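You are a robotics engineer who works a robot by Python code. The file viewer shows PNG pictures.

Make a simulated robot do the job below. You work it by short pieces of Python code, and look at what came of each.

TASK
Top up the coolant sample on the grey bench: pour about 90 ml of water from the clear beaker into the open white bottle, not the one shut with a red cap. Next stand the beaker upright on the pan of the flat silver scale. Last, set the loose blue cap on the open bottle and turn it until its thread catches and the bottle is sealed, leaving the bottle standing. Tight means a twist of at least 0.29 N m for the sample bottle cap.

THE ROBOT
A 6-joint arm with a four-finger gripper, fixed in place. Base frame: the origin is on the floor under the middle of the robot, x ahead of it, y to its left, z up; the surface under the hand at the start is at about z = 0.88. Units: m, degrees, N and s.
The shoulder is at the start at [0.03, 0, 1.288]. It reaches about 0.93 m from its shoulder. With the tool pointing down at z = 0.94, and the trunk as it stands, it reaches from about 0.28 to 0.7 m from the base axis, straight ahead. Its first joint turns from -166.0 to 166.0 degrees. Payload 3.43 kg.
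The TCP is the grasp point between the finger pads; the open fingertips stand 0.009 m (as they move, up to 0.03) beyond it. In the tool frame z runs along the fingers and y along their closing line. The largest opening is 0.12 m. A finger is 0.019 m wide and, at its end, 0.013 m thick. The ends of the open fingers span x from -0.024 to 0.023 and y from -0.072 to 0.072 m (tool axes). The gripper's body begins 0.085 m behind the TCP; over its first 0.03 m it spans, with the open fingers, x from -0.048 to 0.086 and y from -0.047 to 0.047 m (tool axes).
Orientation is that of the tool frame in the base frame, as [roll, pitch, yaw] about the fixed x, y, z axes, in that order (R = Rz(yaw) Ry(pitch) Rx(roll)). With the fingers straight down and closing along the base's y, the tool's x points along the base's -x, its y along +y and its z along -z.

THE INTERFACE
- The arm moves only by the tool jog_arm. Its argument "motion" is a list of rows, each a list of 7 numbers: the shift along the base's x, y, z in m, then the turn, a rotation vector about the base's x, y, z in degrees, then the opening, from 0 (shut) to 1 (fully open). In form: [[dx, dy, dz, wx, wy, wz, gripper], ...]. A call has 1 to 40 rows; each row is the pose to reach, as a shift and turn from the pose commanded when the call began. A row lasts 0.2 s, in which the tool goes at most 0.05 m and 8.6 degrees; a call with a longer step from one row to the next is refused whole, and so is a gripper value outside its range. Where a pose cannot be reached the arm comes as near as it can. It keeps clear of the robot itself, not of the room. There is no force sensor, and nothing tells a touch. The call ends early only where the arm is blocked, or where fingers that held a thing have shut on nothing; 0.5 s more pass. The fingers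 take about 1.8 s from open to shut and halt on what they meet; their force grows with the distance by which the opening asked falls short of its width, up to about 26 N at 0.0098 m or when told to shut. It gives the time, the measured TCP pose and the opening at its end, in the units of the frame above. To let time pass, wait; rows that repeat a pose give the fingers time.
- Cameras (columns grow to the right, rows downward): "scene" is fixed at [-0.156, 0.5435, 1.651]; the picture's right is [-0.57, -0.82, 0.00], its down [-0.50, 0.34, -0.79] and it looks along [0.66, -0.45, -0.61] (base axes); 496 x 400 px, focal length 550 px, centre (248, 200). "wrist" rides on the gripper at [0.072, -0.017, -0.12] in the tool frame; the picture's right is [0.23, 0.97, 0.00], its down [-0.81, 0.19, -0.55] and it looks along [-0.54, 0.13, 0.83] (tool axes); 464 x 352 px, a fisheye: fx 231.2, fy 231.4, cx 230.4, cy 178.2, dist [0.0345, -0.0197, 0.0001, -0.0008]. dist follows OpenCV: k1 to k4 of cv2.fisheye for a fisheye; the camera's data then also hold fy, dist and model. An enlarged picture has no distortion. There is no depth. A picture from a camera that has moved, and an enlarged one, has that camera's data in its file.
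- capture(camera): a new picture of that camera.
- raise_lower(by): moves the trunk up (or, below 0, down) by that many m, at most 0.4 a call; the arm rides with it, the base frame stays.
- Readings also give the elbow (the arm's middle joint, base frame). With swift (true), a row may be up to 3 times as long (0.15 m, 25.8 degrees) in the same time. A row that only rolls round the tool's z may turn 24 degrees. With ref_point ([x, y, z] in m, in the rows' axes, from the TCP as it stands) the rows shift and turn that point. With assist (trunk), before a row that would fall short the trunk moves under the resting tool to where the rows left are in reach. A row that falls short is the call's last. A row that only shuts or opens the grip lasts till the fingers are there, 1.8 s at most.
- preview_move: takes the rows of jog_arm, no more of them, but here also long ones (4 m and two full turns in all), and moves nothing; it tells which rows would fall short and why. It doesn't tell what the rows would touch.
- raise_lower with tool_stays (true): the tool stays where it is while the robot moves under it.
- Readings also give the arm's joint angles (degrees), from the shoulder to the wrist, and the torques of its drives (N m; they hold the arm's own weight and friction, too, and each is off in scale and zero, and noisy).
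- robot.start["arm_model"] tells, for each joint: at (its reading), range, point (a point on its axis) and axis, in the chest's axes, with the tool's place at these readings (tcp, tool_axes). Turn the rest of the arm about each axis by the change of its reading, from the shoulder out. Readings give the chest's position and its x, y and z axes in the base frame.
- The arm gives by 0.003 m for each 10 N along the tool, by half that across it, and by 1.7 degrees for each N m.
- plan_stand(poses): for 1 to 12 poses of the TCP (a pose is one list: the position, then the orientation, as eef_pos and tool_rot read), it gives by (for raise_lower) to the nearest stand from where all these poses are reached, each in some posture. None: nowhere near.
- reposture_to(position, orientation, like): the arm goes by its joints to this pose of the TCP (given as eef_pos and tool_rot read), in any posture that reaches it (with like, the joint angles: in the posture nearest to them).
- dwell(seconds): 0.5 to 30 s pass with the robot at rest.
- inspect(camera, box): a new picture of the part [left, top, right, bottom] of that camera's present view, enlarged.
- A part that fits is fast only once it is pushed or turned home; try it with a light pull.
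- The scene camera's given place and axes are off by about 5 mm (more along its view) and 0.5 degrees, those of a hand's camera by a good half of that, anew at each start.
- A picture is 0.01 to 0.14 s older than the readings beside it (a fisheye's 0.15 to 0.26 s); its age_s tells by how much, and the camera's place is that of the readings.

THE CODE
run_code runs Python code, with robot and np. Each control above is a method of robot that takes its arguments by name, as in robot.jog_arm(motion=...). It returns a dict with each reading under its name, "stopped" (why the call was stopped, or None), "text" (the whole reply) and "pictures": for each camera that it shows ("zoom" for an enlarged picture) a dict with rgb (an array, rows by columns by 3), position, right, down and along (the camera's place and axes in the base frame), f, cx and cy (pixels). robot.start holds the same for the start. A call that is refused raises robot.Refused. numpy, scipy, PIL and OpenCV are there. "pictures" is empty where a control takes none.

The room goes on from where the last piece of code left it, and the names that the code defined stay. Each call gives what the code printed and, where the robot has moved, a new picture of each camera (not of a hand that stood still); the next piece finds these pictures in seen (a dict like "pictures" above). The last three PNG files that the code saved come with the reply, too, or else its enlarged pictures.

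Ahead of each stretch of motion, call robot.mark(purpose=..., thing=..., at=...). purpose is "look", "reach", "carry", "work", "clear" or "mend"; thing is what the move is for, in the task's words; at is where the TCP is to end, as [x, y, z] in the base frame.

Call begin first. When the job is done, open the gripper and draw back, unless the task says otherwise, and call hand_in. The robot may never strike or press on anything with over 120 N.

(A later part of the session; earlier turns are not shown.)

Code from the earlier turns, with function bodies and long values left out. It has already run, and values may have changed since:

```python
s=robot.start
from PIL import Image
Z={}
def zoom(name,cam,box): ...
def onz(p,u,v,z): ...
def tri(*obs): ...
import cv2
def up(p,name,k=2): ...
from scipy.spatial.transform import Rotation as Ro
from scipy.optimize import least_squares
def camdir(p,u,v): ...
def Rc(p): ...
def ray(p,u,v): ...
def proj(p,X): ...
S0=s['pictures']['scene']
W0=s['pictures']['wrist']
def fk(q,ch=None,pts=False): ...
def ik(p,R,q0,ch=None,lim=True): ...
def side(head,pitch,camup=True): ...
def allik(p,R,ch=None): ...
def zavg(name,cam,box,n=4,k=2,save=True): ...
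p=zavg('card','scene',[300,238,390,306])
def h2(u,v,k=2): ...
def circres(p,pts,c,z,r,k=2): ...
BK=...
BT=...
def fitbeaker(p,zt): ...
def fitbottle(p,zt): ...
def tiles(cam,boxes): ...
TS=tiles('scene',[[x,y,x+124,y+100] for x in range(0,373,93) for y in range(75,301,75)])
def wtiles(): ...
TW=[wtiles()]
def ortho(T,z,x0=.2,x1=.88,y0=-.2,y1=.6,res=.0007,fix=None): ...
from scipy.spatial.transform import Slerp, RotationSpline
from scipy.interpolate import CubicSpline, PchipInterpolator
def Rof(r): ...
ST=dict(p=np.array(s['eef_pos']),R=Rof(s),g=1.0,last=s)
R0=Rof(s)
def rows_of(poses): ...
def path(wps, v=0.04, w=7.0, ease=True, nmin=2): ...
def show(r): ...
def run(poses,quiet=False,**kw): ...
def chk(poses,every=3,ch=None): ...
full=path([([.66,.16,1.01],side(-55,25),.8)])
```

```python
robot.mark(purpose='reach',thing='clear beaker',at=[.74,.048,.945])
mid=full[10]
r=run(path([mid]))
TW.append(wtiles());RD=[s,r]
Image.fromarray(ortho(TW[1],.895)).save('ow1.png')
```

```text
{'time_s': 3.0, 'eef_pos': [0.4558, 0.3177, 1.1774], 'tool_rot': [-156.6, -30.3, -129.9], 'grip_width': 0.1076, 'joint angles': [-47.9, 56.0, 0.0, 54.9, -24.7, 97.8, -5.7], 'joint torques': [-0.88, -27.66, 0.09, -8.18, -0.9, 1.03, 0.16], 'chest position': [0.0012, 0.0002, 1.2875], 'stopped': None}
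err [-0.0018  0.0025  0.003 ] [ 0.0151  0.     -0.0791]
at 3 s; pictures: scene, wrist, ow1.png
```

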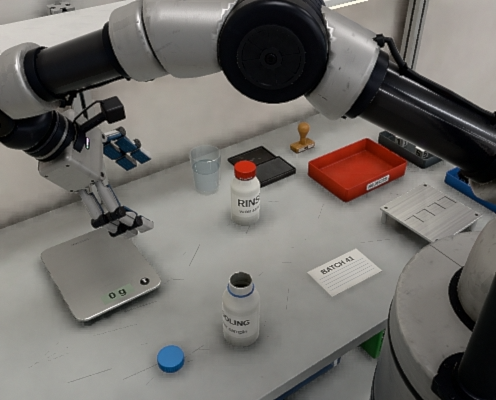

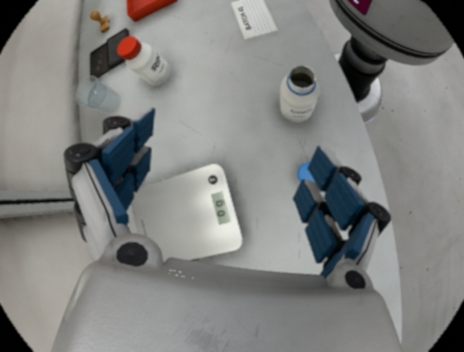

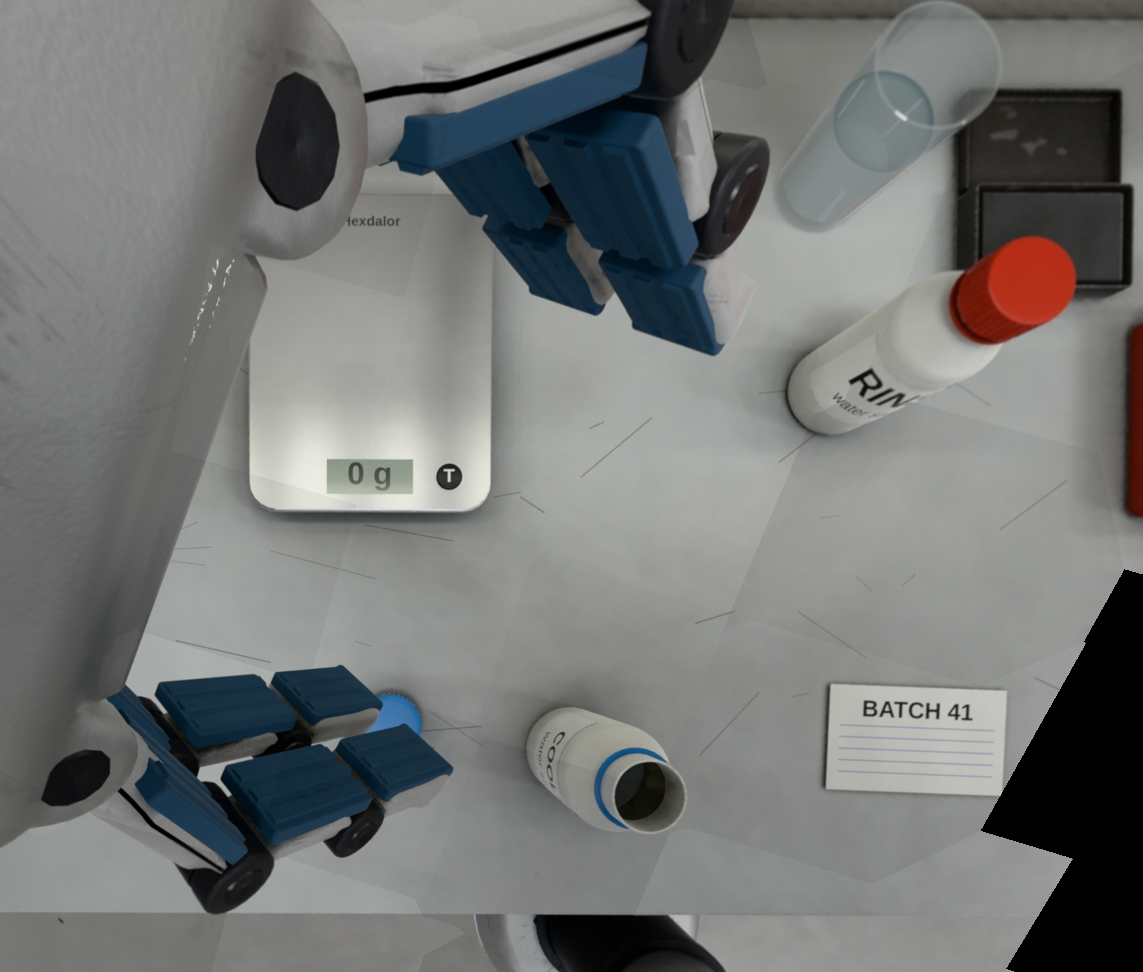

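```python
print([t['position'] for t in TW[1][::6]],seen['wrist']['position'])
c=robot.capture(camera='wrist');print(c['text']);print(c.keys())
def o2w(u,v,z=.895,x1=.88,y1=.6,res=.0007): return np.array([x1-v*res,y1-u*res,z])
VW={'s':TS[0],0:TW[0][0],1:TW[1][-1]}
F={ # name:(on table, {view:(u,v)})
'c1':(1,{'s':(828.5,679.5),0:(830,697),1:(831,684.5)}),
'c2':(1,{'s':(1007,684),0:(1007.5,703.5),1:(1006.5,690.5)}),
'c3':(1,{'s':(1003.5,791),0:(1003,809.5),1:(1001.5,795)}),
'c4':(1,{'s':(825,786),0:(825.5,803),1:(826.5,789)}),
'a1':(1,{'s':(641.5,412.5),1:(651.5,418)}),'a2':(1,{'s':(571,473.5),1:(581.5,476.5)}),
'b1':(1,{'s':(510,494),1:(520.5,497)}),'b2':(1,{'s':(534.5,510),1:(544,512.5)}),
'd1':(1,{'s':(442,540),0:(448,553.5),1:(453,541)}),'d2':(1,{'s':(351,524.5),0:(358,537),1:(364,524.5)}),
'e1':(1,{'s':(256.5,552),0:(264,563.5),1:(271,550.5)}),'e2':(1,{'s':(363,579),0:(370,591.5),1:(376,578.5)}),
'f1':(1,{'s':(160,645.5),0:(168.5,654.5),1:(176,641)}),'f2':(1,{'s':(257,666),0:(263.5,676),1:(270.5,662)}),
'g1':(1,{'s':(473,729),0:(476.5,741),1:(482,727)}),
'h1':(1,{'s':(729.5,608.5),0:(733,624.5),1:(735,612)}),
'i1':(1,{'s':(755,691.5),0:(757,707.5),1:(759.5,694)}),'i2':(1,{'s':(695.5,756),0:(697,771),1:(699.5,756.5)}),
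'j1':(1,{'s':(794,608),0:(796.5,625),1:(798,613)}),'j2':(1,{'s':(864,654),0:(866,671.5),1:(866,659)}),
'k1':(1,{'s':(998,522),0:(1000.5,542),1:(1000,530)}),'k2':(1,{'s':(1065,472),0:(1068,493),1:(1067,481)}),
'l1':(1,{'s':(772,456.5),1:(779,462.5)}),
'm1':(1,{'s':(267,708),0:(273.5,717.5)}),
'T':(0,{'s':(443,455),0:(449,478.5),1:(449,476.5)}),
'D1':(0,{'s':(407,440.5),0:(412.5,462.5),1:(413,460)}),'D2':(0,{'s':(321.5,475),0:(326.5,495.5),1:(327,493)}),
'Hr':(0,{'s':(391,204),0:(401,226.5),1:(400,221.5)}),
'mouth':(0,{'s':(660.5,599.5),0:(668,694.5),1:(647,794.5)}),
'red':(0,{'s':(979.5,150.5),1:(1032,280)}),
'cap':(0,{'s':(385.5,712),0:(388.5,731.5)}),
'water':(0,{'s':(865.5,74),1:(883.5,121)}),
}
OBS={n:{v:Rc(VW[v]).T@((o2w(*uv)-VW[v]['position'])/np.linalg.norm(o2w(*uv)-VW[v]['position'])) for v,uv in o.items()} for n,(t,o) in F.items()}
ONT={n:F[n][0] for n in F}
CAL=dict(s=np.zeros(6),w=np.zeros(6))
def campose(p,c):
    R=Rc(p);return np.array(p['position'])+R@c[:3],R@Ro.from_rotvec(c[3:]).as_matrix()
def isS(p): return np.linalg.norm(p['position']-S0['position'])<1e-3
def fix(p):
    o,R=campose(p,CAL['s' if isS(p) else 'w']);q=dict(p);q.update(position=o,right=R[:,0],down=R[:,1],along=R[:,2]);return q
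def ba(verbose=True):
    names=list(OBS);wv=[v for v in VW if v!='s']
    X0=[]
    for n in names:
        A=np.zeros((3,3));b=np.zeros(3)
        for v,d in OBS[n].items():
            d=Rc(VW[v])@d;M=np.eye(3)-np.outer(d,d);A+=M;b+=M@VW[v]['position']
        X0.append(np.linalg.solve(A,b))
    N=13+6*len(wv)
    def f(x):
        res=[];C={v:campose(VW[v],x[:6] if v=='s' else x[6:12]+x[13+6*wv.index(v):19+6*wv.index(v)]) for v in VW}
        for i,n in enumerate(names):
            X=x[N+3*i:N+3*i+3]
            for v,d in OBS[n].items():
                o,R=C[v];e=R.T@(X-o);e/=np.linalg.norm(e);res+=list((e-d)/(.0005/np.linalg.norm(X0[i]-o)))
            if ONT[n]: res.append((X[2]-x[12]-(.0007 if n[0]=='c' else 0))/.0003)
        res+=list(x[:6]/[.004,.004,.007,.007,.007,.007])+list(x[6:12]/[.0025,.0025,.004,.004,.004,.004])
        res+=list(x[13:N]/np.tile([.0005]*3+[.001]*3,len(wv)))
        return np.array(res)
    r=least_squares(f,np.r_[np.zeros(12),.9,np.zeros(N-13),np.ravel(X0)],x_scale=.001,loss='soft_l1',f_scale=2)
    x=r.x;sd=np.sqrt(np.diag(np.linalg.inv(r.jac.T@r.jac)))
    CAL['s']=x[:6];CAL['w']=x[6:12]
    print('cost',r.cost,len(r.fun),'scene',x[:3],np.degrees(x[3:6]),'wrist',x[6:9],np.degrees(x[9:12]),'zt',x[12],sd[12]);print(x[13:N].reshape(-1,6))
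    out={n:x[N+3*i:N+3*i+3] for i,n in enumerate(names)}
    for i,n in enumerate(names):
        if not ONT[n]: print(n,out[n],sd[N+3*i:N+3*i+3])
    return out,x[12]
PTS,ZT=ba()
print(fitbeaker(fix(Z['beaker6']),ZT),fitbottle(fix(Z['bottle6']),ZT))
```

```text
[array([0.4288, 0.3339, 1.3146]), array([0.4288, 0.3339, 1.3146]), array([0.4288, 0.3339, 1.3146]), array([0.4288, 0.3339, 1.3146]), array([0.4288, 0.3339, 1.3146])] [0.4288 0.3339 1.3146]
taken
dict_keys(['stopped', 'text', 'taken', 'pictures'])
cost 10.627836502470867 309 scene [ 0.0022  0.0057 -0.006 ] [-0.0458  0.4026  0.4396] wrist [-0.0015  0.0014 -0.0003] [-0.1269  0.2436 -0.0197] zt 0.8793616635172246 0.0035614303988272754
[[-0.0001  0.      0.0001 -0.0002  0.0001  0.0005]
 [ 0.      0.     -0.0001  0.0001  0.0001 -0.0005]]
T [0.5454 0.2888 0.8998] [0.0022 0.0017 0.0037]
D1 [0.5572 0.3136 0.8984] [0.0022 0.0017 0.0037]
D2 [0.5344 0.3733 0.898 ] [0.0021 0.0015 0.0037]
Hr [0.7225 0.3225 0.8981] [0.003  0.0017 0.0041]
mouth [0.3532 0.1997 1.0109] [0.002  0.0019 0.0033]
red [0.611  0.0121 1.0157] [0.0027 0.0028 0.0034]
cap [0.3706 0.3294 0.8954] [0.0022 0.0018 0.0043]
water [0.7575 0.0211 0.9376] [0.004  0.0036 0.0044]
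(array([0.7588, 0.0205, 0.0937, 0.0363, 0.0571, 0.0314, 0.0072, 0.028 , 0.0301]), np.float64(0.000558667670766004), np.float64(138.11606769312337)) (array([0.3532, 0.1999, 0.132 , 0.0191, 0.1148, 0.022 , 0.031 ]), np.float64(0.0004874260599710134))
at 3 s; pictures: none, as the robot has not moved
```

```python
CAMOFF=R0.T@(W0['position']-np.array(s['eef_pos']));CAMR=R0.T@Rc(W0)
def toolpose(p):
    R=Rc(p)@CAMR.T;return p['position']-R@CAMOFF,R
print(CAMOFF,toolpose(seen['wrist'])[0]-ST['p'])
RGp=side(-50,25)
ps=path([([.635,.18,1.01],side(-60,32),.8),([.695,.097,.95],RGp,.78)])
chk(ps,2);pv=robot.preview_move(motion=rows_of(ps+[(np.array([.751,.03,.924]),RGp,.78)]))['text'];print(pv)
if 'every row' in pv:
    r=run(ps);TW.append(wtiles());RD.append(r)
    print(toolpose(TW[2][0])[0]-ST['p'],toolpose(TW[2][-1])[0]-ST['p'])
    Image.fromarray(ortho(TW[2],ZT,fix=fix)).save('ow2.png')
```

```text
[ 0.0732 -0.0165 -0.1201] [-0.0015  0.0012  0.0023]
0 [0.464 0.313 1.169] [-48.  57.   0.  55. -26.  97.  -8.] 0.0 elbow [0.25 0.23 1.45] wrist [0.46 0.47 1.36] z [ 0.02 -0.62 -0.78]
2 [0.497 0.298 1.139] [-46.  63.   0.  51. -32.  96. -19.] 0.0 elbow [0.26 0.24 1.42] wrist [0.48 0.47 1.32] z [ 0.08 -0.68 -0.73]
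4 [0.537 0.271 1.103] [-44.  68.   0.  50. -40.  92. -30.] 0.0 elbow [0.28 0.24 1.39] wrist [0.5  0.45 1.27] z [ 0.17 -0.73 -0.66]
6 [0.576 0.238 1.066] [-41.  71.   0.  52. -48.  85. -39.] 0.0 elbow [0.29 0.23 1.37] wrist [0.51 0.42 1.22] z [ 0.27 -0.75 -0.6 ]
8 [0.616 0.199 1.028] [-38.  74.   0.  55. -57.  77. -47.] 0.0 elbow [0.31 0.22 1.35] wrist [0.52 0.38 1.17] z [ 0.37 -0.75 -0.55]
10 [0.657 0.153 0.988] [-33.  79.   0.  58. -69.  69. -47.] 0.0 elbow [0.33 0.19 1.32] wrist [0.54 0.33 1.11] z [ 0.48 -0.72 -0.49]
12 [0.689 0.106 0.956] [-28.  83.   0.  59. -81.  64. -43.] 0.0 elbow [0.34 0.17 1.3 ] wrist [0.55 0.28 1.06] z [ 0.57 -0.7  -0.43]
13 [0.695 0.097 0.95 ] [-27.  84.   0.  59. -83.  63. -42.] 0.0 elbow [0.35 0.16 1.29] wrist [0.55 0.27 1.05] z [ 0.58 -0.69 -0.42]
every row is in reach
{'time_s': 6.4, 'eef_pos': [0.694, 0.0991, 0.9498], 'tool_rot': [-179.8, -65.2, -50.2], 'grip_width': 0.0924, 'joint angles': [-27.6, 84.2, 0.0, 57.4, -83.1, 63.3, -42.7], 'joint torques': [-0.84, -29.49, 0.07, -7.48, -1.19, 1.59, 0.13], 'chest position': [0.0012, 0.0002, 1.2875], 'stopped': None}
err [-0.001   0.0021 -0.0002] [-0.0994 -0.1929 -0.0186]
[ 0.0004  0.0033 -0.001 ] [ 0.0004  0.0033 -0.001 ]
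at 6 s; pictures: scene, wrist, ow2.png
```

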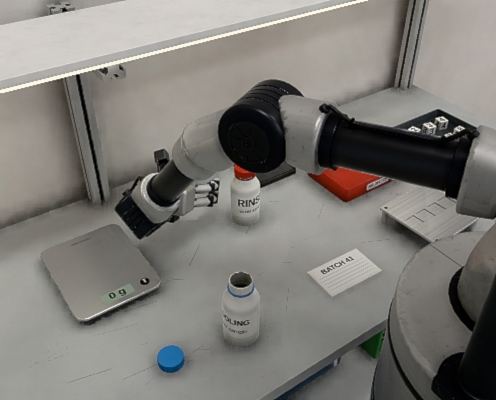

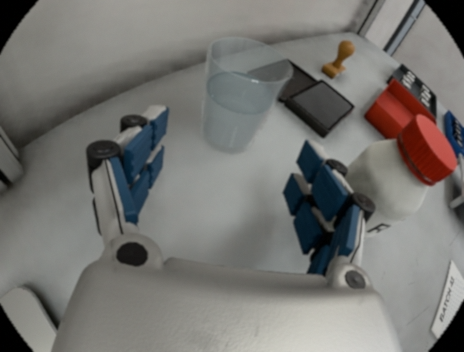

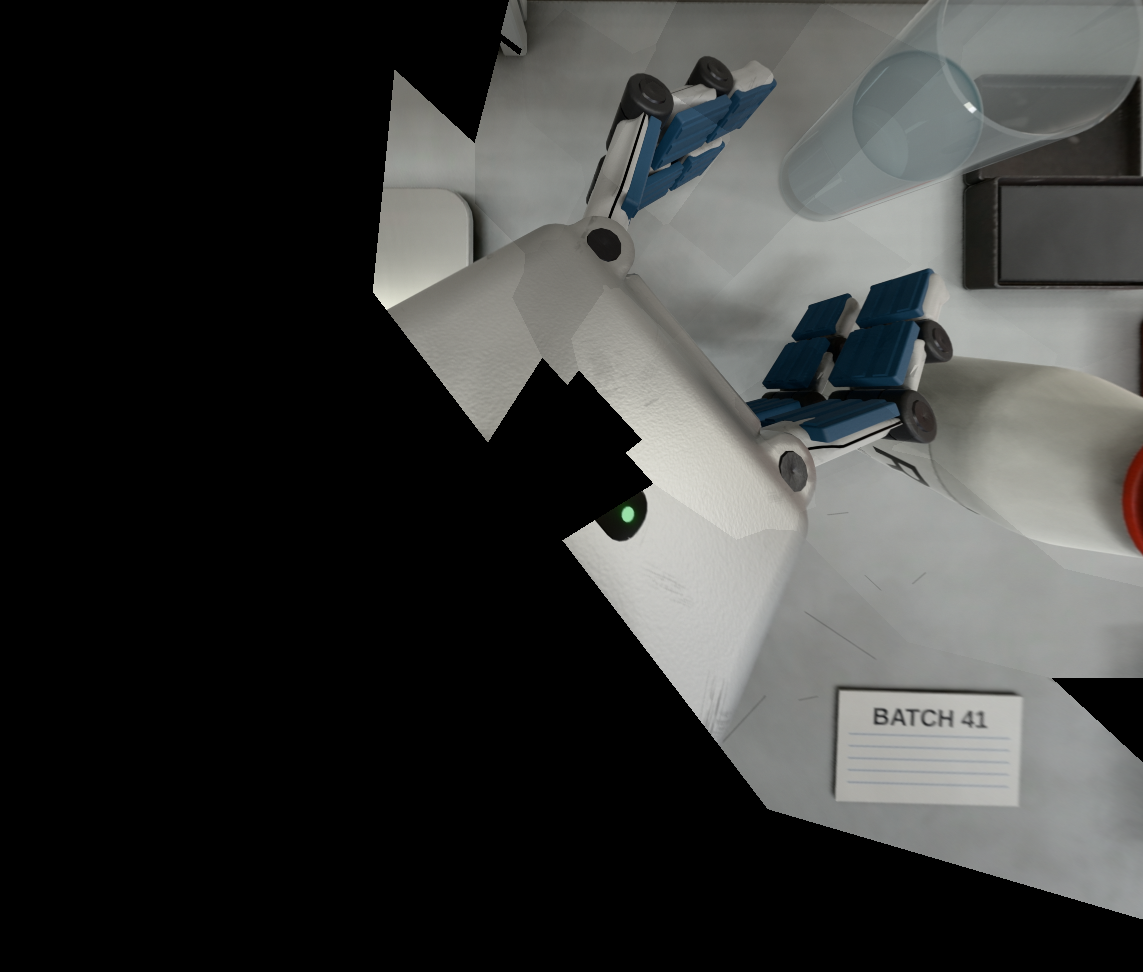

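```python
VW[2]=TW[2][0]
def addo(v,d,z):
    q=fix(VW[v])
    for n,uv in d.items():
        e=o2w(*uv,z)-q['position'];OBS.setdefault(n,{})[v]=Rc(q).T@(e/np.linalg.norm(e))
addo(2,dict(c1=(838,688),c2=(1022,693),c3=(1019,806),c4=(835.5,800),j1=(804,611.5),j2=(876,659),i1=(766,696),water=(918,116)),ZT)
PTS,ZT=ba()
p=zavg('bw','wrist',[180,25,315,160],n=2,k=2)
p=zavg('rw','wrist',[385,105,464,195],n=1,k=2)
for v in (0,1,2): print(Rof(RD[v]).T@(VW[v]['position']-RD[v]['eef_pos']), Ro.from_matrix(Rof(RD[v]).T@Rc(VW[v])@CAMR.T).as_rotvec(degrees=True))
```

```text
cost 20.037005845166497 339 scene [ 0.0004  0.0074 -0.0064] [-0.0738  0.5074  0.5097] wrist [0.0004 0.0015 0.0007] [-0.0733  0.1928  0.1063] zt 0.878301360307098 0.0030749819833498808
[[-0.0003 -0.0002  0.0001  0.0001 -0.0001  0.0005]
 [ 0.0001  0.0006 -0.0001 -0.0007  0.0005 -0.0004]
 [ 0.0002 -0.0003  0.      0.0004 -0.0002  0.    ]]
T [0.544  0.2897 0.8987] [0.0019 0.0014 0.0033]
D1 [0.5559 0.3144 0.8973] [0.002  0.0013 0.0033]
D2 [0.5332 0.3742 0.8969] [0.0019 0.0013 0.0032]
Hr [0.7213 0.3229 0.8966] [0.0026 0.0014 0.0036]
mouth [0.3518 0.2011 1.0099] [0.0018 0.0014 0.003 ]
red [0.6087 0.0133 1.0147] [0.0022 0.0021 0.0032]
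cap [0.3696 0.3307 0.8942] [0.0021 0.0015 0.0039]
water [0.7542 0.0224 0.9374] [0.0028 0.0028 0.0035]
[ 0.0732 -0.0165 -0.1201] [0. 0. 0.]
[ 0.0734 -0.0175 -0.1188] [-0.2171  0.0366  0.0306]
[ 0.0724 -0.0187 -0.1197] [-0.1167 -0.0117 -0.0837]
at 6 s; pictures: bw.png, rw.png
```

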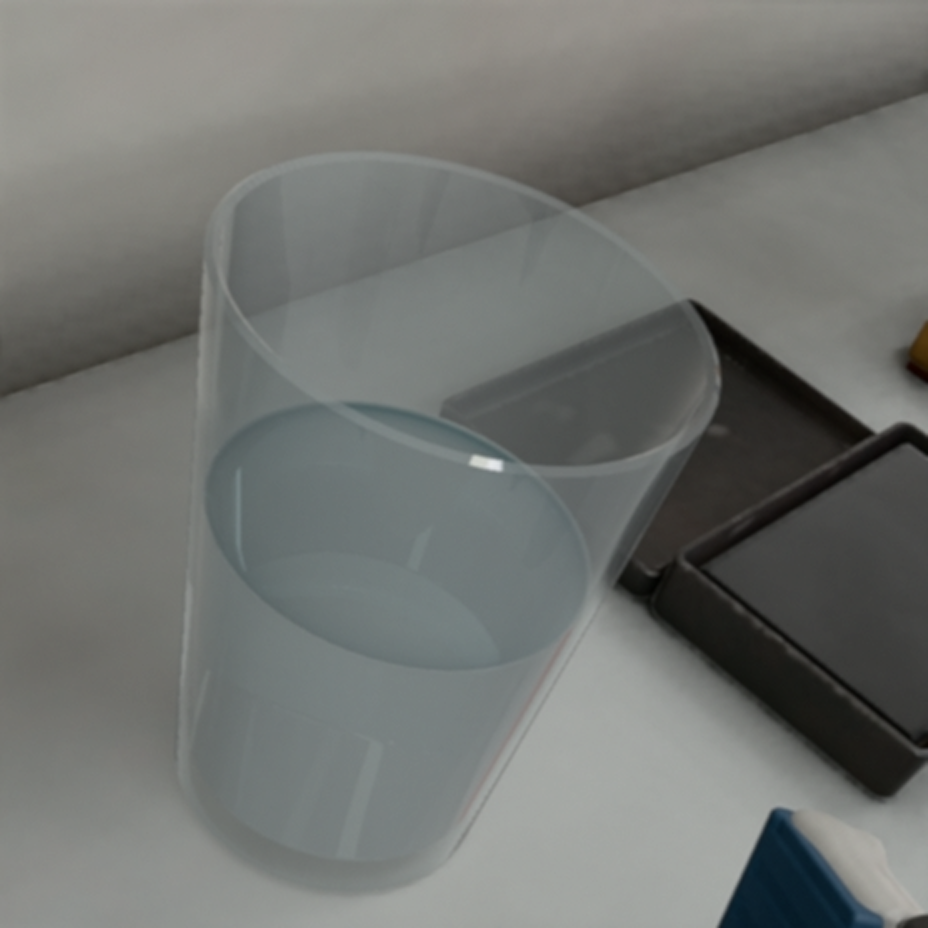

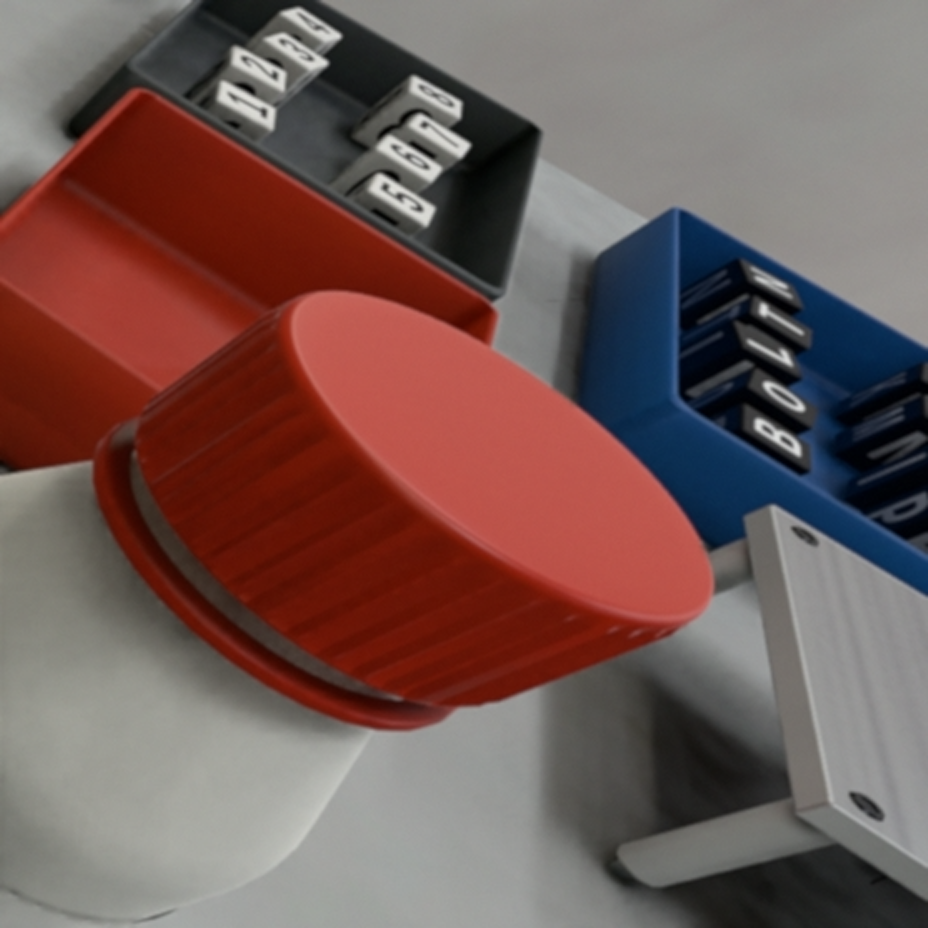

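```python
BW=dict(rim=[(204,245),(365,151),(720,385),(575,476),(240,181),(580,210),(690,303),(660,460)],rin=[(219,245),(370,164),(709,380),(570,466),(600,236)],
 wat=[(206,490),(335,402),(589,578),(465,670),(300,627),(245,579),(530,472),(260,420),(540,654)],wb=[(355,861),(335,554),(450,587),(490,637),(260,838),(420,851)],ob=[(350,896),(178,770),(230,853),(430,875)])
def fitb2(zt=None):
    ps_,pw=fix(Z['beaker6']),fix(Z['bw'])
    def f(x):
        z0=x[10] if zt is None else zt;o=[]
        for p,B,c,w in((ps_,BK,x[:2]+x[11:13],1),(pw,BW,x[:2],2)):
            o+=list(w*np.r_[circres(p,B['rim'],c,z0+x[2],x[3]),circres(p,B['wat'],c,z0+x[4],x[5]),circres(p,B['wb'],c,z0+x[6],x[7]),circres(p,B['ob'],c,z0,x[8]),circres(p,B.get('rin',[]),c,z0+x[2],x[9])])
        return np.r_[o,x[11:13]*.2,(x[10]-ZT)*.1]
    r=least_squares(f,[.755,.022,.093,.036,.057,.031,.007,.028,.03,.034,ZT,0,0],x_scale=.001);x=r.x
    return x,np.abs(r.fun).max(),np.pi*(x[4]-x[6])*(x[5]**2+x[5]*x[7]+x[7]**2)/3*1e6
print(fitb2());print(fitb2(.88));print(fitb2(.875))
pr=fix(Z['rw'])
def f(x): return np.r_[circres(pr,[(287,330),(332,290),(714,578),(650,625),(500,352),(450,538),(640,462)],x[:2],x[2],x[3]),(x[:3]-PTS['red'])*.1]
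r_=least_squares(f,[.61,.013,1.014,.022]);print(r_.x,r_.fun)
```

```text
(array([ 0.7546,  0.0226,  0.0934,  0.0365,  0.0565,  0.0315,  0.0186,  0.0387,  0.0309,  0.034 ,  0.8799, -0.0003, -0.0002]), np.float64(0.004759409605878298), np.float64(146.885953202483))
(array([ 0.7546,  0.0227,  0.0933,  0.0364,  0.0565,  0.0314,  0.0186,  0.0386,  0.0309,  0.034 ,  0.8783, -0.0004, -0.0002]), np.float64(0.004757485657275906), np.float64(146.74283355376951))
(array([0.7564, 0.0199, 0.0965, 0.0371, 0.059 , 0.032 , 0.0206, 0.0393, 0.0304, 0.0347, 0.8783, 0.0016, 0.0003]), np.float64(0.004856204735637151), np.float64(153.94950096166608))
[0.6082 0.0146 1.0149 0.022 ] [-0.0008  0.     -0.0005 -0.0003  0.0005  0.0009  0.0001 -0.0001  0.0001  0.    ]
at 6 s; pictures: none, as the robot has not moved
```

```python
BW['wb']=[(355,861),(260,838),(420,851),(215,800)]
print(fitb2());xb=fitb2()[0]
def circ(c,r,R=np.eye(3),n=72):
    a=np.linspace(0,2*np.pi,n);return np.array(c)+(R@np.stack([r*np.cos(a),r*np.sin(a),0*a])).T
def overlay(p,curves,name,k=2,gain=None):
    im=cv2.resize(p['rgb'],None,fx=k,fy=k,interpolation=cv2.INTER_CUBIC)
    if gain: im=np.clip((im.astype(float)-gain[0])*255/(gain[1]-gain[0]),0,255).astype(np.uint8)
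    q=fix(p)
    for i,c in enumerate(curves):
        for u,v in (proj(q,c)+.5)*k-.5:
            if abs(u)<5000 and abs(v)<5000: cv2.circle(im,(int(round(u)),int(round(v))),1,[(255,0,0),(0,255,0),(255,255,0),(255,0,255),(0,255,255)][i%5],-1)
    Image.fromarray(im).save(name+'.png')
cs=[circ([*xb[:2],xb[10]+h],r,n=40) for h,r in[(xb[2],xb[3]),(xb[4],xb[5]),(xb[6],xb[7]),(0,xb[8])]]
overlay(Z['bw'],cs,'o1',gain=(70,170));overlay(Z['beaker6'],cs,'o2',gain=(70,180))
```

```text
(array([ 0.7527,  0.0253,  0.0936,  0.0359,  0.0573,  0.0309,  0.0077,  0.0282,  0.0296,  0.0334,  0.8813, -0.0002, -0.0018]), np.float64(0.0014177267295855944), np.float64(136.33048070536725))
at 6 s; pictures: o1.png, o2.png
```

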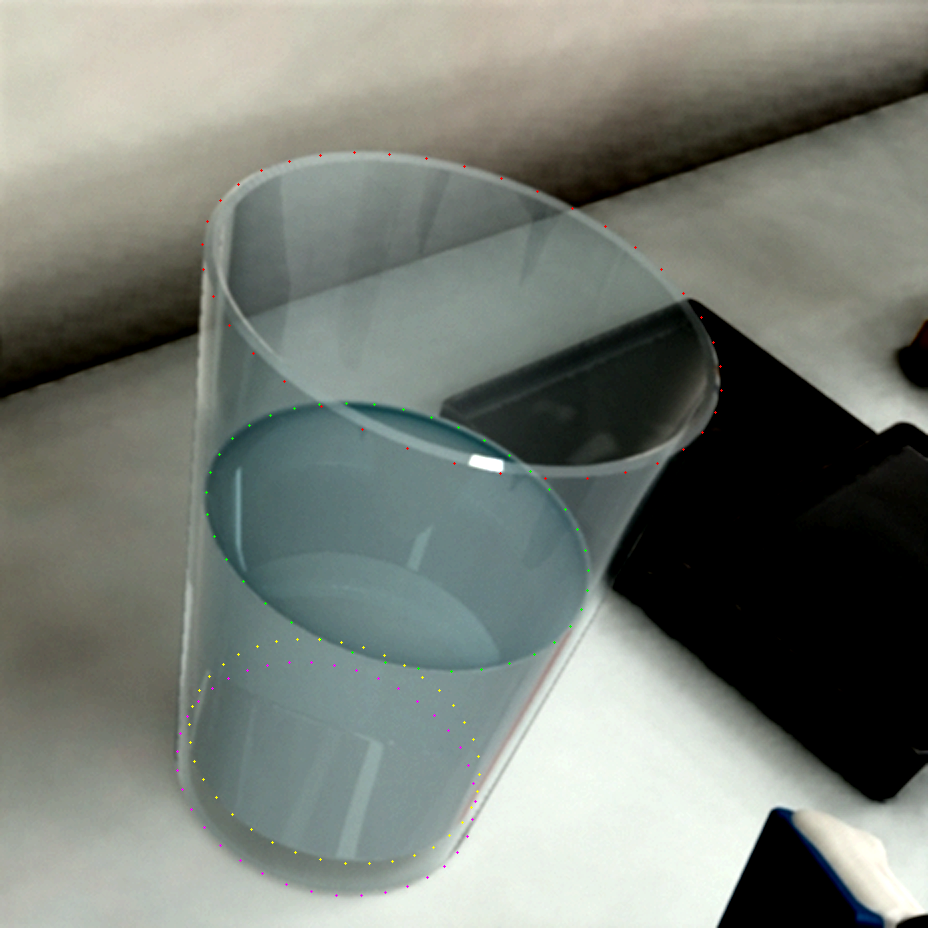

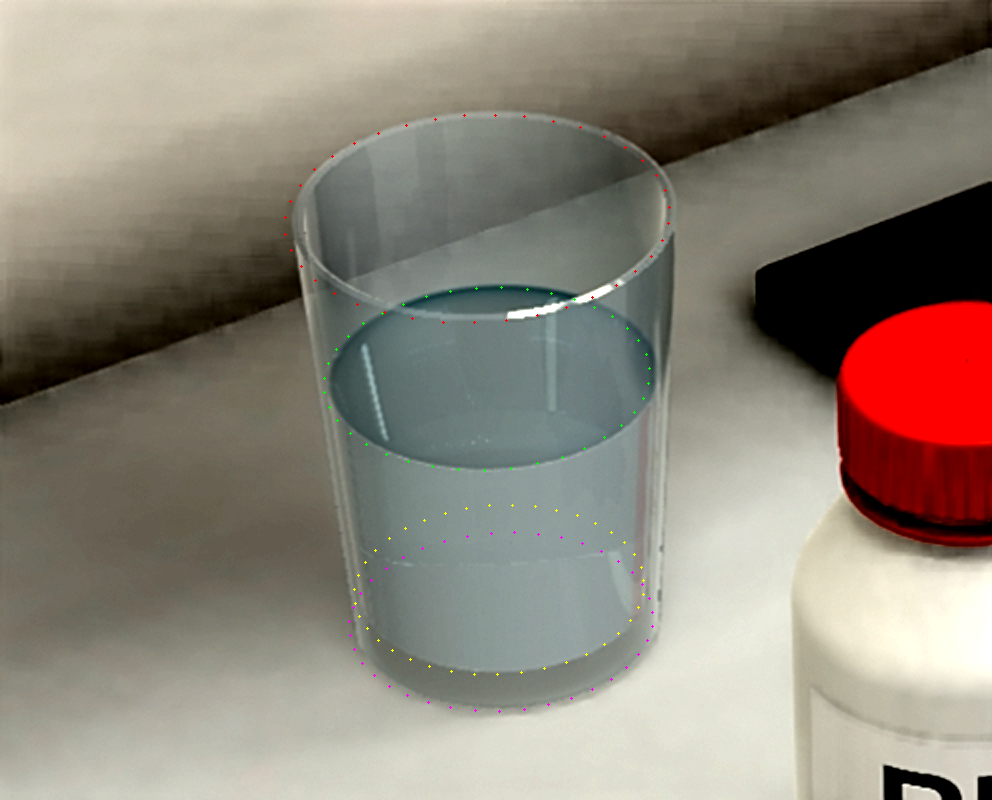

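```python
ZT=.880
BP=np.array([.753,.025,ZT])
tg=BP+[0,0,.040]-.014*RGp[:,2]-np.array([-.0005,.001,0])
robot.mark(purpose='reach',thing='clear beaker',at=tg.tolist())
r=run(path([(tg,RGp,.78)],v=.02))
r=run([(tg,RGp,.4)]*2)
p=zavg('g1','wrist',[130,10,380,260],n=1,k=2)
```

```text
{'time_s': 8.3, 'eef_pos': [0.7464, 0.0343, 0.9266], 'tool_rot': [-179.9, -65.2, -50.2], 'grip_width': 0.0924, 'joint angles': [-19.9, 92.4, 0.0, 42.8, -84.9, 58.9, -50.7], 'joint torques': [-0.49, -29.74, 0.11, -9.05, -1.47, 1.31, 0.14], 'chest position': [0.0011, 0.0002, 1.2875], 'stopped': None}
err [0.0011 0.0006 0.0007] [-0.1264 -0.1606 -0.1093]
{'time_s': 9.5, 'eef_pos': [0.7465, 0.0344, 0.9267], 'tool_rot': [-179.9, -65.2, -50.1], 'grip_width': 0.0672, 'joint angles': [-19.9, 92.4, 0.0, 42.8, -85.0, 58.9, -50.7], 'joint torques': [-0.57, -29.73, 0.12, -8.43, -1.34, 1.36, 0.15], 'chest position': [0.0012, 0.0002, 1.2875], 'stopped': None}
err [0.0012 0.0007 0.0008] [-0.1263 -0.1607 -0.0093]
at 10 s; pictures: scene, wrist, g1.png
```

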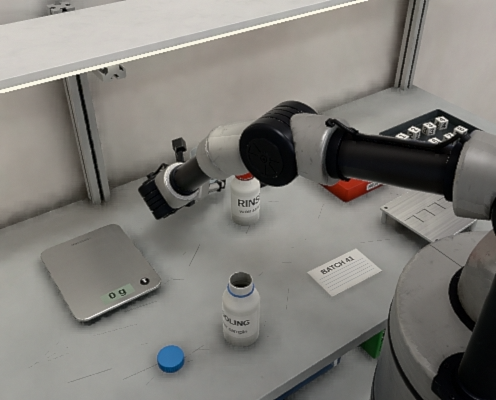

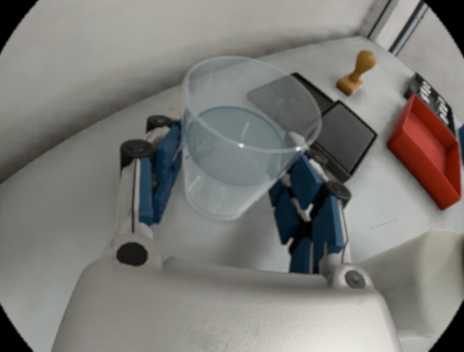

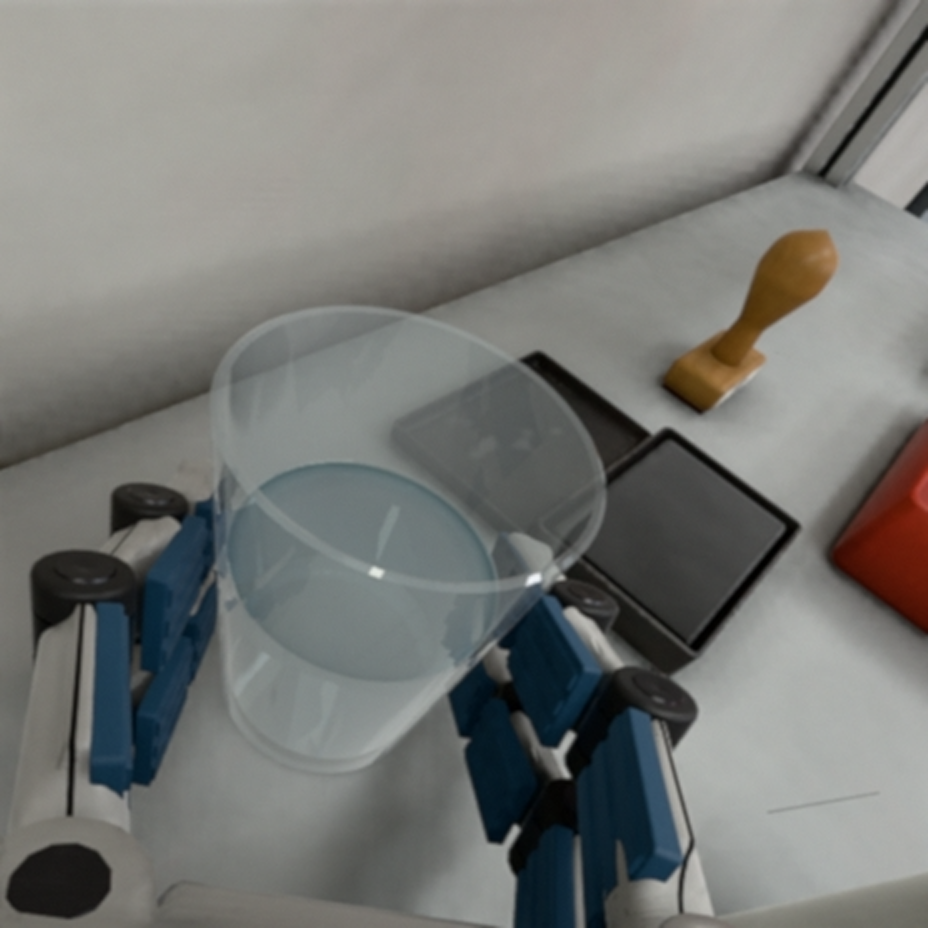

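```python
CAMOFF=np.array([.0724,-.0174,-.1198])
def planeres(p,pts,c,n,r,k=2):
    o=[]
    for u,v in pts:
        a,d=ray(p,*h2(u,v,k));X=a+d*((c-a)@n)/(d@n);o.append(np.linalg.norm(X-c)-r)
    return o
G1=dict(rim=[(210,400),(340,305),(607,497),(462,593),(240,333),(500,351),(575,413),(577,560),(300,548),(240,490)],
 wat=[(228,548),(335,462),(496,600),(393,680),(440,497),(270,637),(262,485)],ob=[(325,774),(229,706),(275,759),(372,762)],wb=[(325,762),(280,748)])
pg=fix(Z['g1'])
def f(x):
    c=x[:2];z=x[2];k=x[3]
    return np.r_[circres(pg,G1['rim'],c,z+.0936*k,.0359*k),circres(pg,G1['wat'],c,z+x[4],x[5]),circres(pg,G1['ob'],c,z,.0296*k),circres(pg,G1['wb'],c,z+x[6],.0276),(z-ZT)*.2]
r_=least_squares(f,[.753,.025,ZT,1,.057,.031,.007],x_scale=.001);print(r_.x,r_.fun*1000)
tp,tR=toolpose(Z['g1']);print(tp,tp-ST['p'])
print('base in tool',tR.T@(r_.x[:3]-tp),'axis pt',tR.T@(r_.x[:3]+[0,0,.04]-tp),'up',tR.T@[0,0,1])
def vol(th,head=0,H=.0936,h0=.007,rt=.0335,rb=.0276):
    h=np.linspace(h0,H,600);r=rb+(rt-rb)*(h-h0)/(H-h0);t=np.radians(th)
    # wet where (h-H)cos - (x-rt) sin <= head
    x0=rt+((h-H)*np.cos(t)-head)/np.sin(t);a=np.clip(x0/r,-1,1)
    return np.trapezoid(r*r*(np.arccos(a)-a*np.sqrt(1-a*a)),h)*1e6
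for th in range(44,82,2): print(th,[round(vol(th,h),1) for h in(0,.001,.002,.003)])
```

```text
[0.7523 0.0221 0.8805 0.9986 0.0572 0.0309 0.0042] [-0.4761  0.2406  0.3273 -0.1149  0.6909 -0.5209  0.2075  0.2595  0.8668  0.1206 -0.1013  0.1859  0.0914 -0.1388 -0.1519  0.1821 -0.0674  0.0826 -0.4734
 -0.3182 -0.4171  0.1621 -0.1529  0.0926]
[0.7447 0.0332 0.9263] [-0.0006 -0.0005  0.0004]
base in tool [-0.0361  0.0012  0.0313] axis pt [0.0002 0.0013 0.0145] up [ 0.9078  0.0014 -0.4195]
44 [np.float64(151.1), np.float64(155.4), np.float64(159.7), np.float64(163.9)]
46 [np.float64(144.3), np.float64(148.7), np.float64(153.1), np.float64(157.5)]
48 [np.float64(137.2), np.float64(141.7), np.float64(146.2), np.float64(150.7)]
50 [np.float64(129.5), np.float64(134.2), np.float64(138.9), np.float64(143.5)]
52 [np.float64(121.4), np.float64(126.2), np.float64(131.1), np.float64(135.9)]
54 [np.float64(112.6), np.float64(117.6), np.float64(122.6), np.float64(127.6)]
56 [np.float64(103.3), np.float64(108.4), np.float64(113.6), np.float64(118.7)]
58 [np.float64(93.7), np.float64(98.8), np.float64(104.0), np.float64(109.2)]
60 [np.float64(84.1), np.float64(89.2), np.float64(94.3), np.float64(99.6)]
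62 [np.float64(74.9), np.float64(79.8), np.float64(84.8), np.float64(90.0)]
64 [np.float64(65.9), np.float64(70.6), np.float64(75.6), np.float64(80.6)]
66 [np.float64(57.2), np.float64(61.8), np.float64(66.6), np.float64(71.5)]
68 [np.float64(49.0), np.float64(53.4), np.float64(58.0), np.float64(62.7)]
70 [np.float64(41.2), np.float64(45.4), np.float64(49.8), np.float64(54.4)]
72 [np.float64(33.8), np.float64(37.8), np.float64(42.0), np.float64(46.4)]
74 [np.float64(27.0), np.float64(30.7), np.float64(34.7), np.float64(38.8)]
76 [np.float64(20.6), np.float64(24.1), np.float64(27.8), np.float64(31.7)]
78 [np.float64(14.9), np.float64(18.1), np.float64(21.5), np.float64(25.1)]
80 [np.float64(9.8), np.float64(12.6), np.float64(15.7), np.float64(19.1)]
at 10 s; pictures: none, as the robot has not moved
```

```python
B_base=np.array([-.0361,.0005,.0313]);B_up=np.array([np.cos(np.radians(24.8)),0,-np.sin(np.radians(24.8))]);B_fw=np.array([-B_up[2],0,B_up[0]])
LIP=B_base+.0936*B_up+.0347*B_fw
MO=np.array([.352,.2015,1.011])
def pour(th,lip,head=-90):
    R=side(head,25+th);return (np.array(lip)-R@LIP,R,.4)
end=pour(35,MO+[0,.022,.032]);print(LIP,end[0])
ps=path([([.741,.045,.975],RGp,.4),([.64,.19,1.035],side(-60,25),.4),([.45,.29,1.045],side(-80,30),.4),end],v=.03,w=4)
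chk(ps,3);pv=robot.preview_move(motion=rows_of(ps+[pour(t,MO+[0,.008,.015]) for t in(45,55,65,75)]))['text'];print(pv)
if 'every row' in pv:
    robot.mark(purpose='carry',thing='clear beaker to the open white bottle',at=end[0].tolist())
    r=run(ps)
    zavg('g2','wrist',[130,10,380,260],n=1,k=2);zavg('s2','scene',[150,215,290,328],n=1,k=2)
```

```text
[0.0634 0.0005 0.0235] [0.3525 0.2902 1.0317]
0 [0.745 0.035 0.935] [-20.  90.   0.  46. -85.  59. -49.] 0.0 elbow [0.36 0.12 1.25] wrist [0.6  0.21 1.04] z [ 0.58 -0.69 -0.42]
3 [0.728 0.07  0.997] [-24.  81.   0.  54. -80.  63. -50.] 0.0 elbow [0.36 0.14 1.31] wrist [0.59 0.25 1.1 ] z [ 0.55 -0.72 -0.42]
6 [0.683 0.14  1.024] [-32.  79.   0.  53. -72.  72. -51.] 0.0 elbow [0.33 0.19 1.32] wrist [0.56 0.33 1.13] z [ 0.5  -0.76 -0.42]
9 [0.625 0.202 1.037] [-39.  79.   0.  50. -63.  82. -50.] 0.0 elbow [0.31 0.22 1.32] wrist [0.52 0.4  1.14] z [ 0.43 -0.8  -0.43]
12 [0.552 0.25  1.042] [-46.  78.   0.  50. -54.  91. -46.] 0.0 elbow [0.28 0.25 1.32] wrist [0.47 0.46 1.16] z [ 0.32 -0.83 -0.46]
15 [0.473 0.286 1.045] [-52.  76.   0.  52. -44.  98. -38.] 0.0 elbow [0.25 0.28 1.34] wrist [0.42 0.5  1.17] z [ 0.2  -0.85 -0.49]
18 [0.416 0.29  1.044] [-53.  67.   0.  67. -33.  89. -30.] 0.0 elbow [0.23 0.27 1.39] wrist [0.39 0.48 1.2 ] z [ 0.11 -0.78 -0.61]
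21 [0.377 0.29  1.04 ] [-54.  57.   0.  81. -26.  76. -25.] 0.0 elbow [0.22 0.26 1.45] wrist [0.36 0.45 1.23] z [ 0.05 -0.65 -0.75]
24 [0.354 0.29  1.033] [-52.  51.   0.  91. -21.  65. -25.] 0.0 elbow [0.21 0.24 1.48] wrist [0.35 0.42 1.24] z [ 0.   -0.52 -0.86]
25 [0.353 0.29  1.032] [-52.  51.   0.  92. -20.  63. -25.] 0.0 elbow [0.21 0.23 1.48] wrist [0.35 0.41 1.25] z [ 0.   -0.5  -0.87]
every row is in reach
{'time_s': 15.1, 'eef_pos': [0.3524, 0.2905, 1.0325], 'tool_rot': [180.0, -29.8, -89.9], 'grip_width': 0.0672, 'joint angles': [-52.1, 50.5, 0.0, 92.1, -20.1, 63.2, -24.7], 'joint torques': [-0.85, -24.12, 0.13, -6.23, -0.41, 1.2, 0.14], 'chest position': [0.0013, 0.0001, 1.2875], 'stopped': None}
err [-0.0001  0.0003  0.0008] [0.2    0.0002 0.1   ]
at 16 s; pictures: scene, wrist, g2.png, s2.png
```

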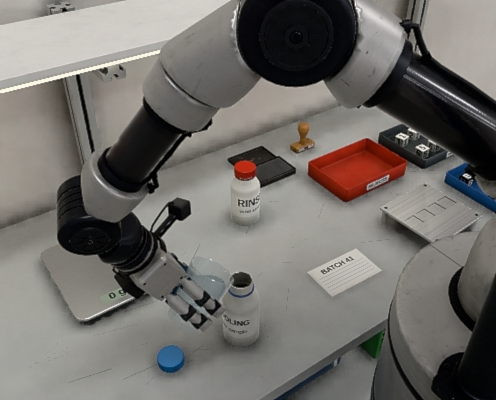

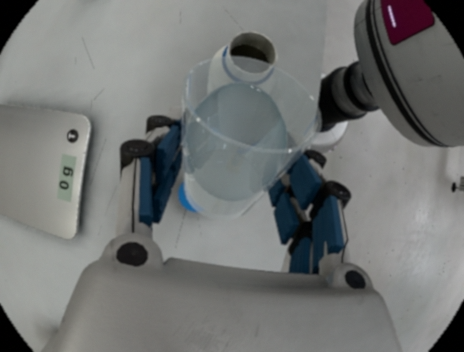

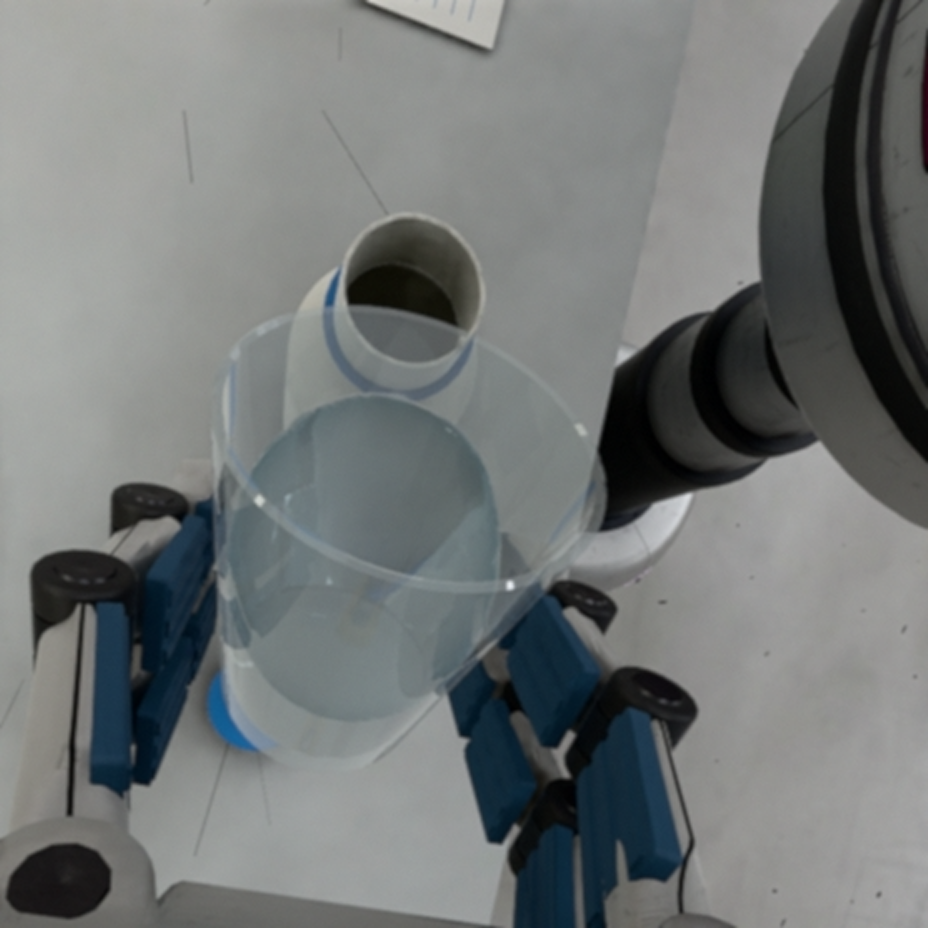

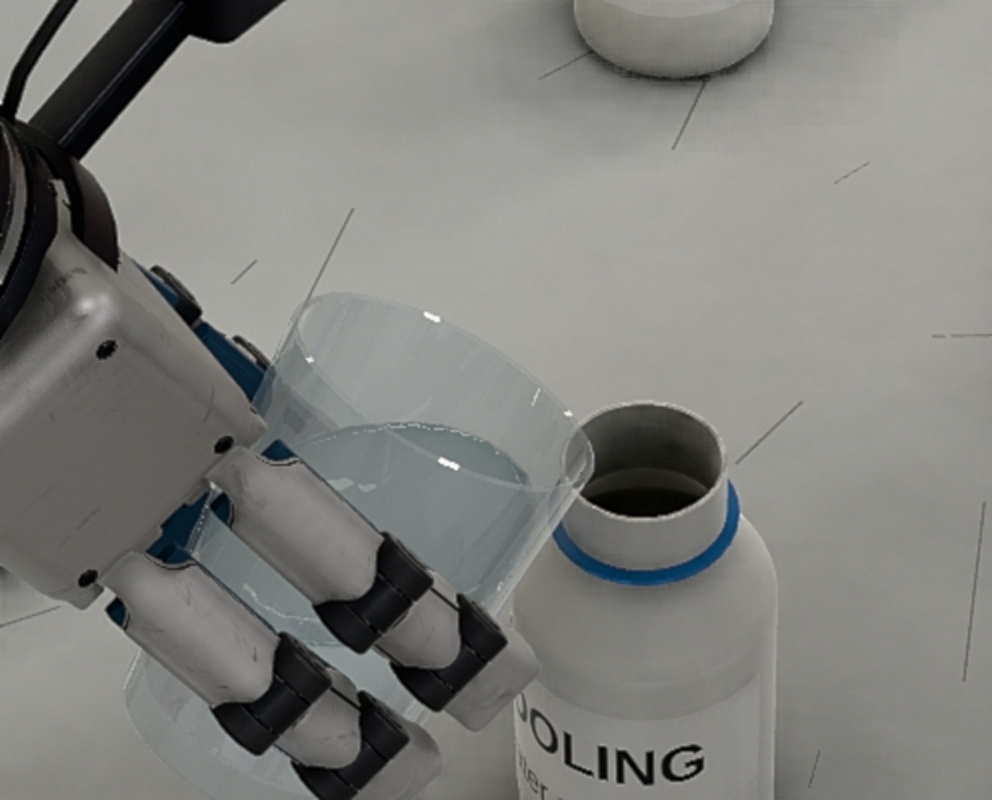

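```python
TW.append(wtiles());RD.append(r);VW[3]=TW[3][0]
Image.fromarray(ortho(TW[3],ZT,fix=fix)).save('ow3.png')
def beakercurves(tp,tR,n=40):
    Rb=tR@np.stack([B_fw,np.cross(B_up,B_fw),B_up],1);b=tp+tR@B_base
    return [circ(b+Rb[:,2]*.0936,.0359,Rb,n),circ(b,.0296,Rb,n),(tp+tR@LIP)[None]]
tp,tR=toolpose(Z['g2']);print(tp,tp+tR@LIP)
pg=fix(Z['g2'])
MW=[(336,293),(410,212),(486,295),(413,368),(360,232),(462,234),(360,343),(465,345)]
r_=least_squares(lambda x:circres(pg,MW,x[:2],x[2],.0191),MO,x_scale=.001);print('mouth from wrist',r_.x,r_.fun*1000)
cs=beakercurves(tp,tR)+[circ(MO,.0191,n=30)]
overlay(Z['g2'],cs,'o1');overlay(Z['s2'],cs,'o2')
```

```text
[0.3529 0.2894 1.0324] [0.3524 0.2226 1.0436]
mouth from wrist [0.351  0.2008 1.0126] [ 0.4527 -0.2445  0.2368 -0.0867 -0.2819  0.2269 -0.0693 -0.2619]
at 16 s; pictures: ow3.png, o1.png, o2.png
```

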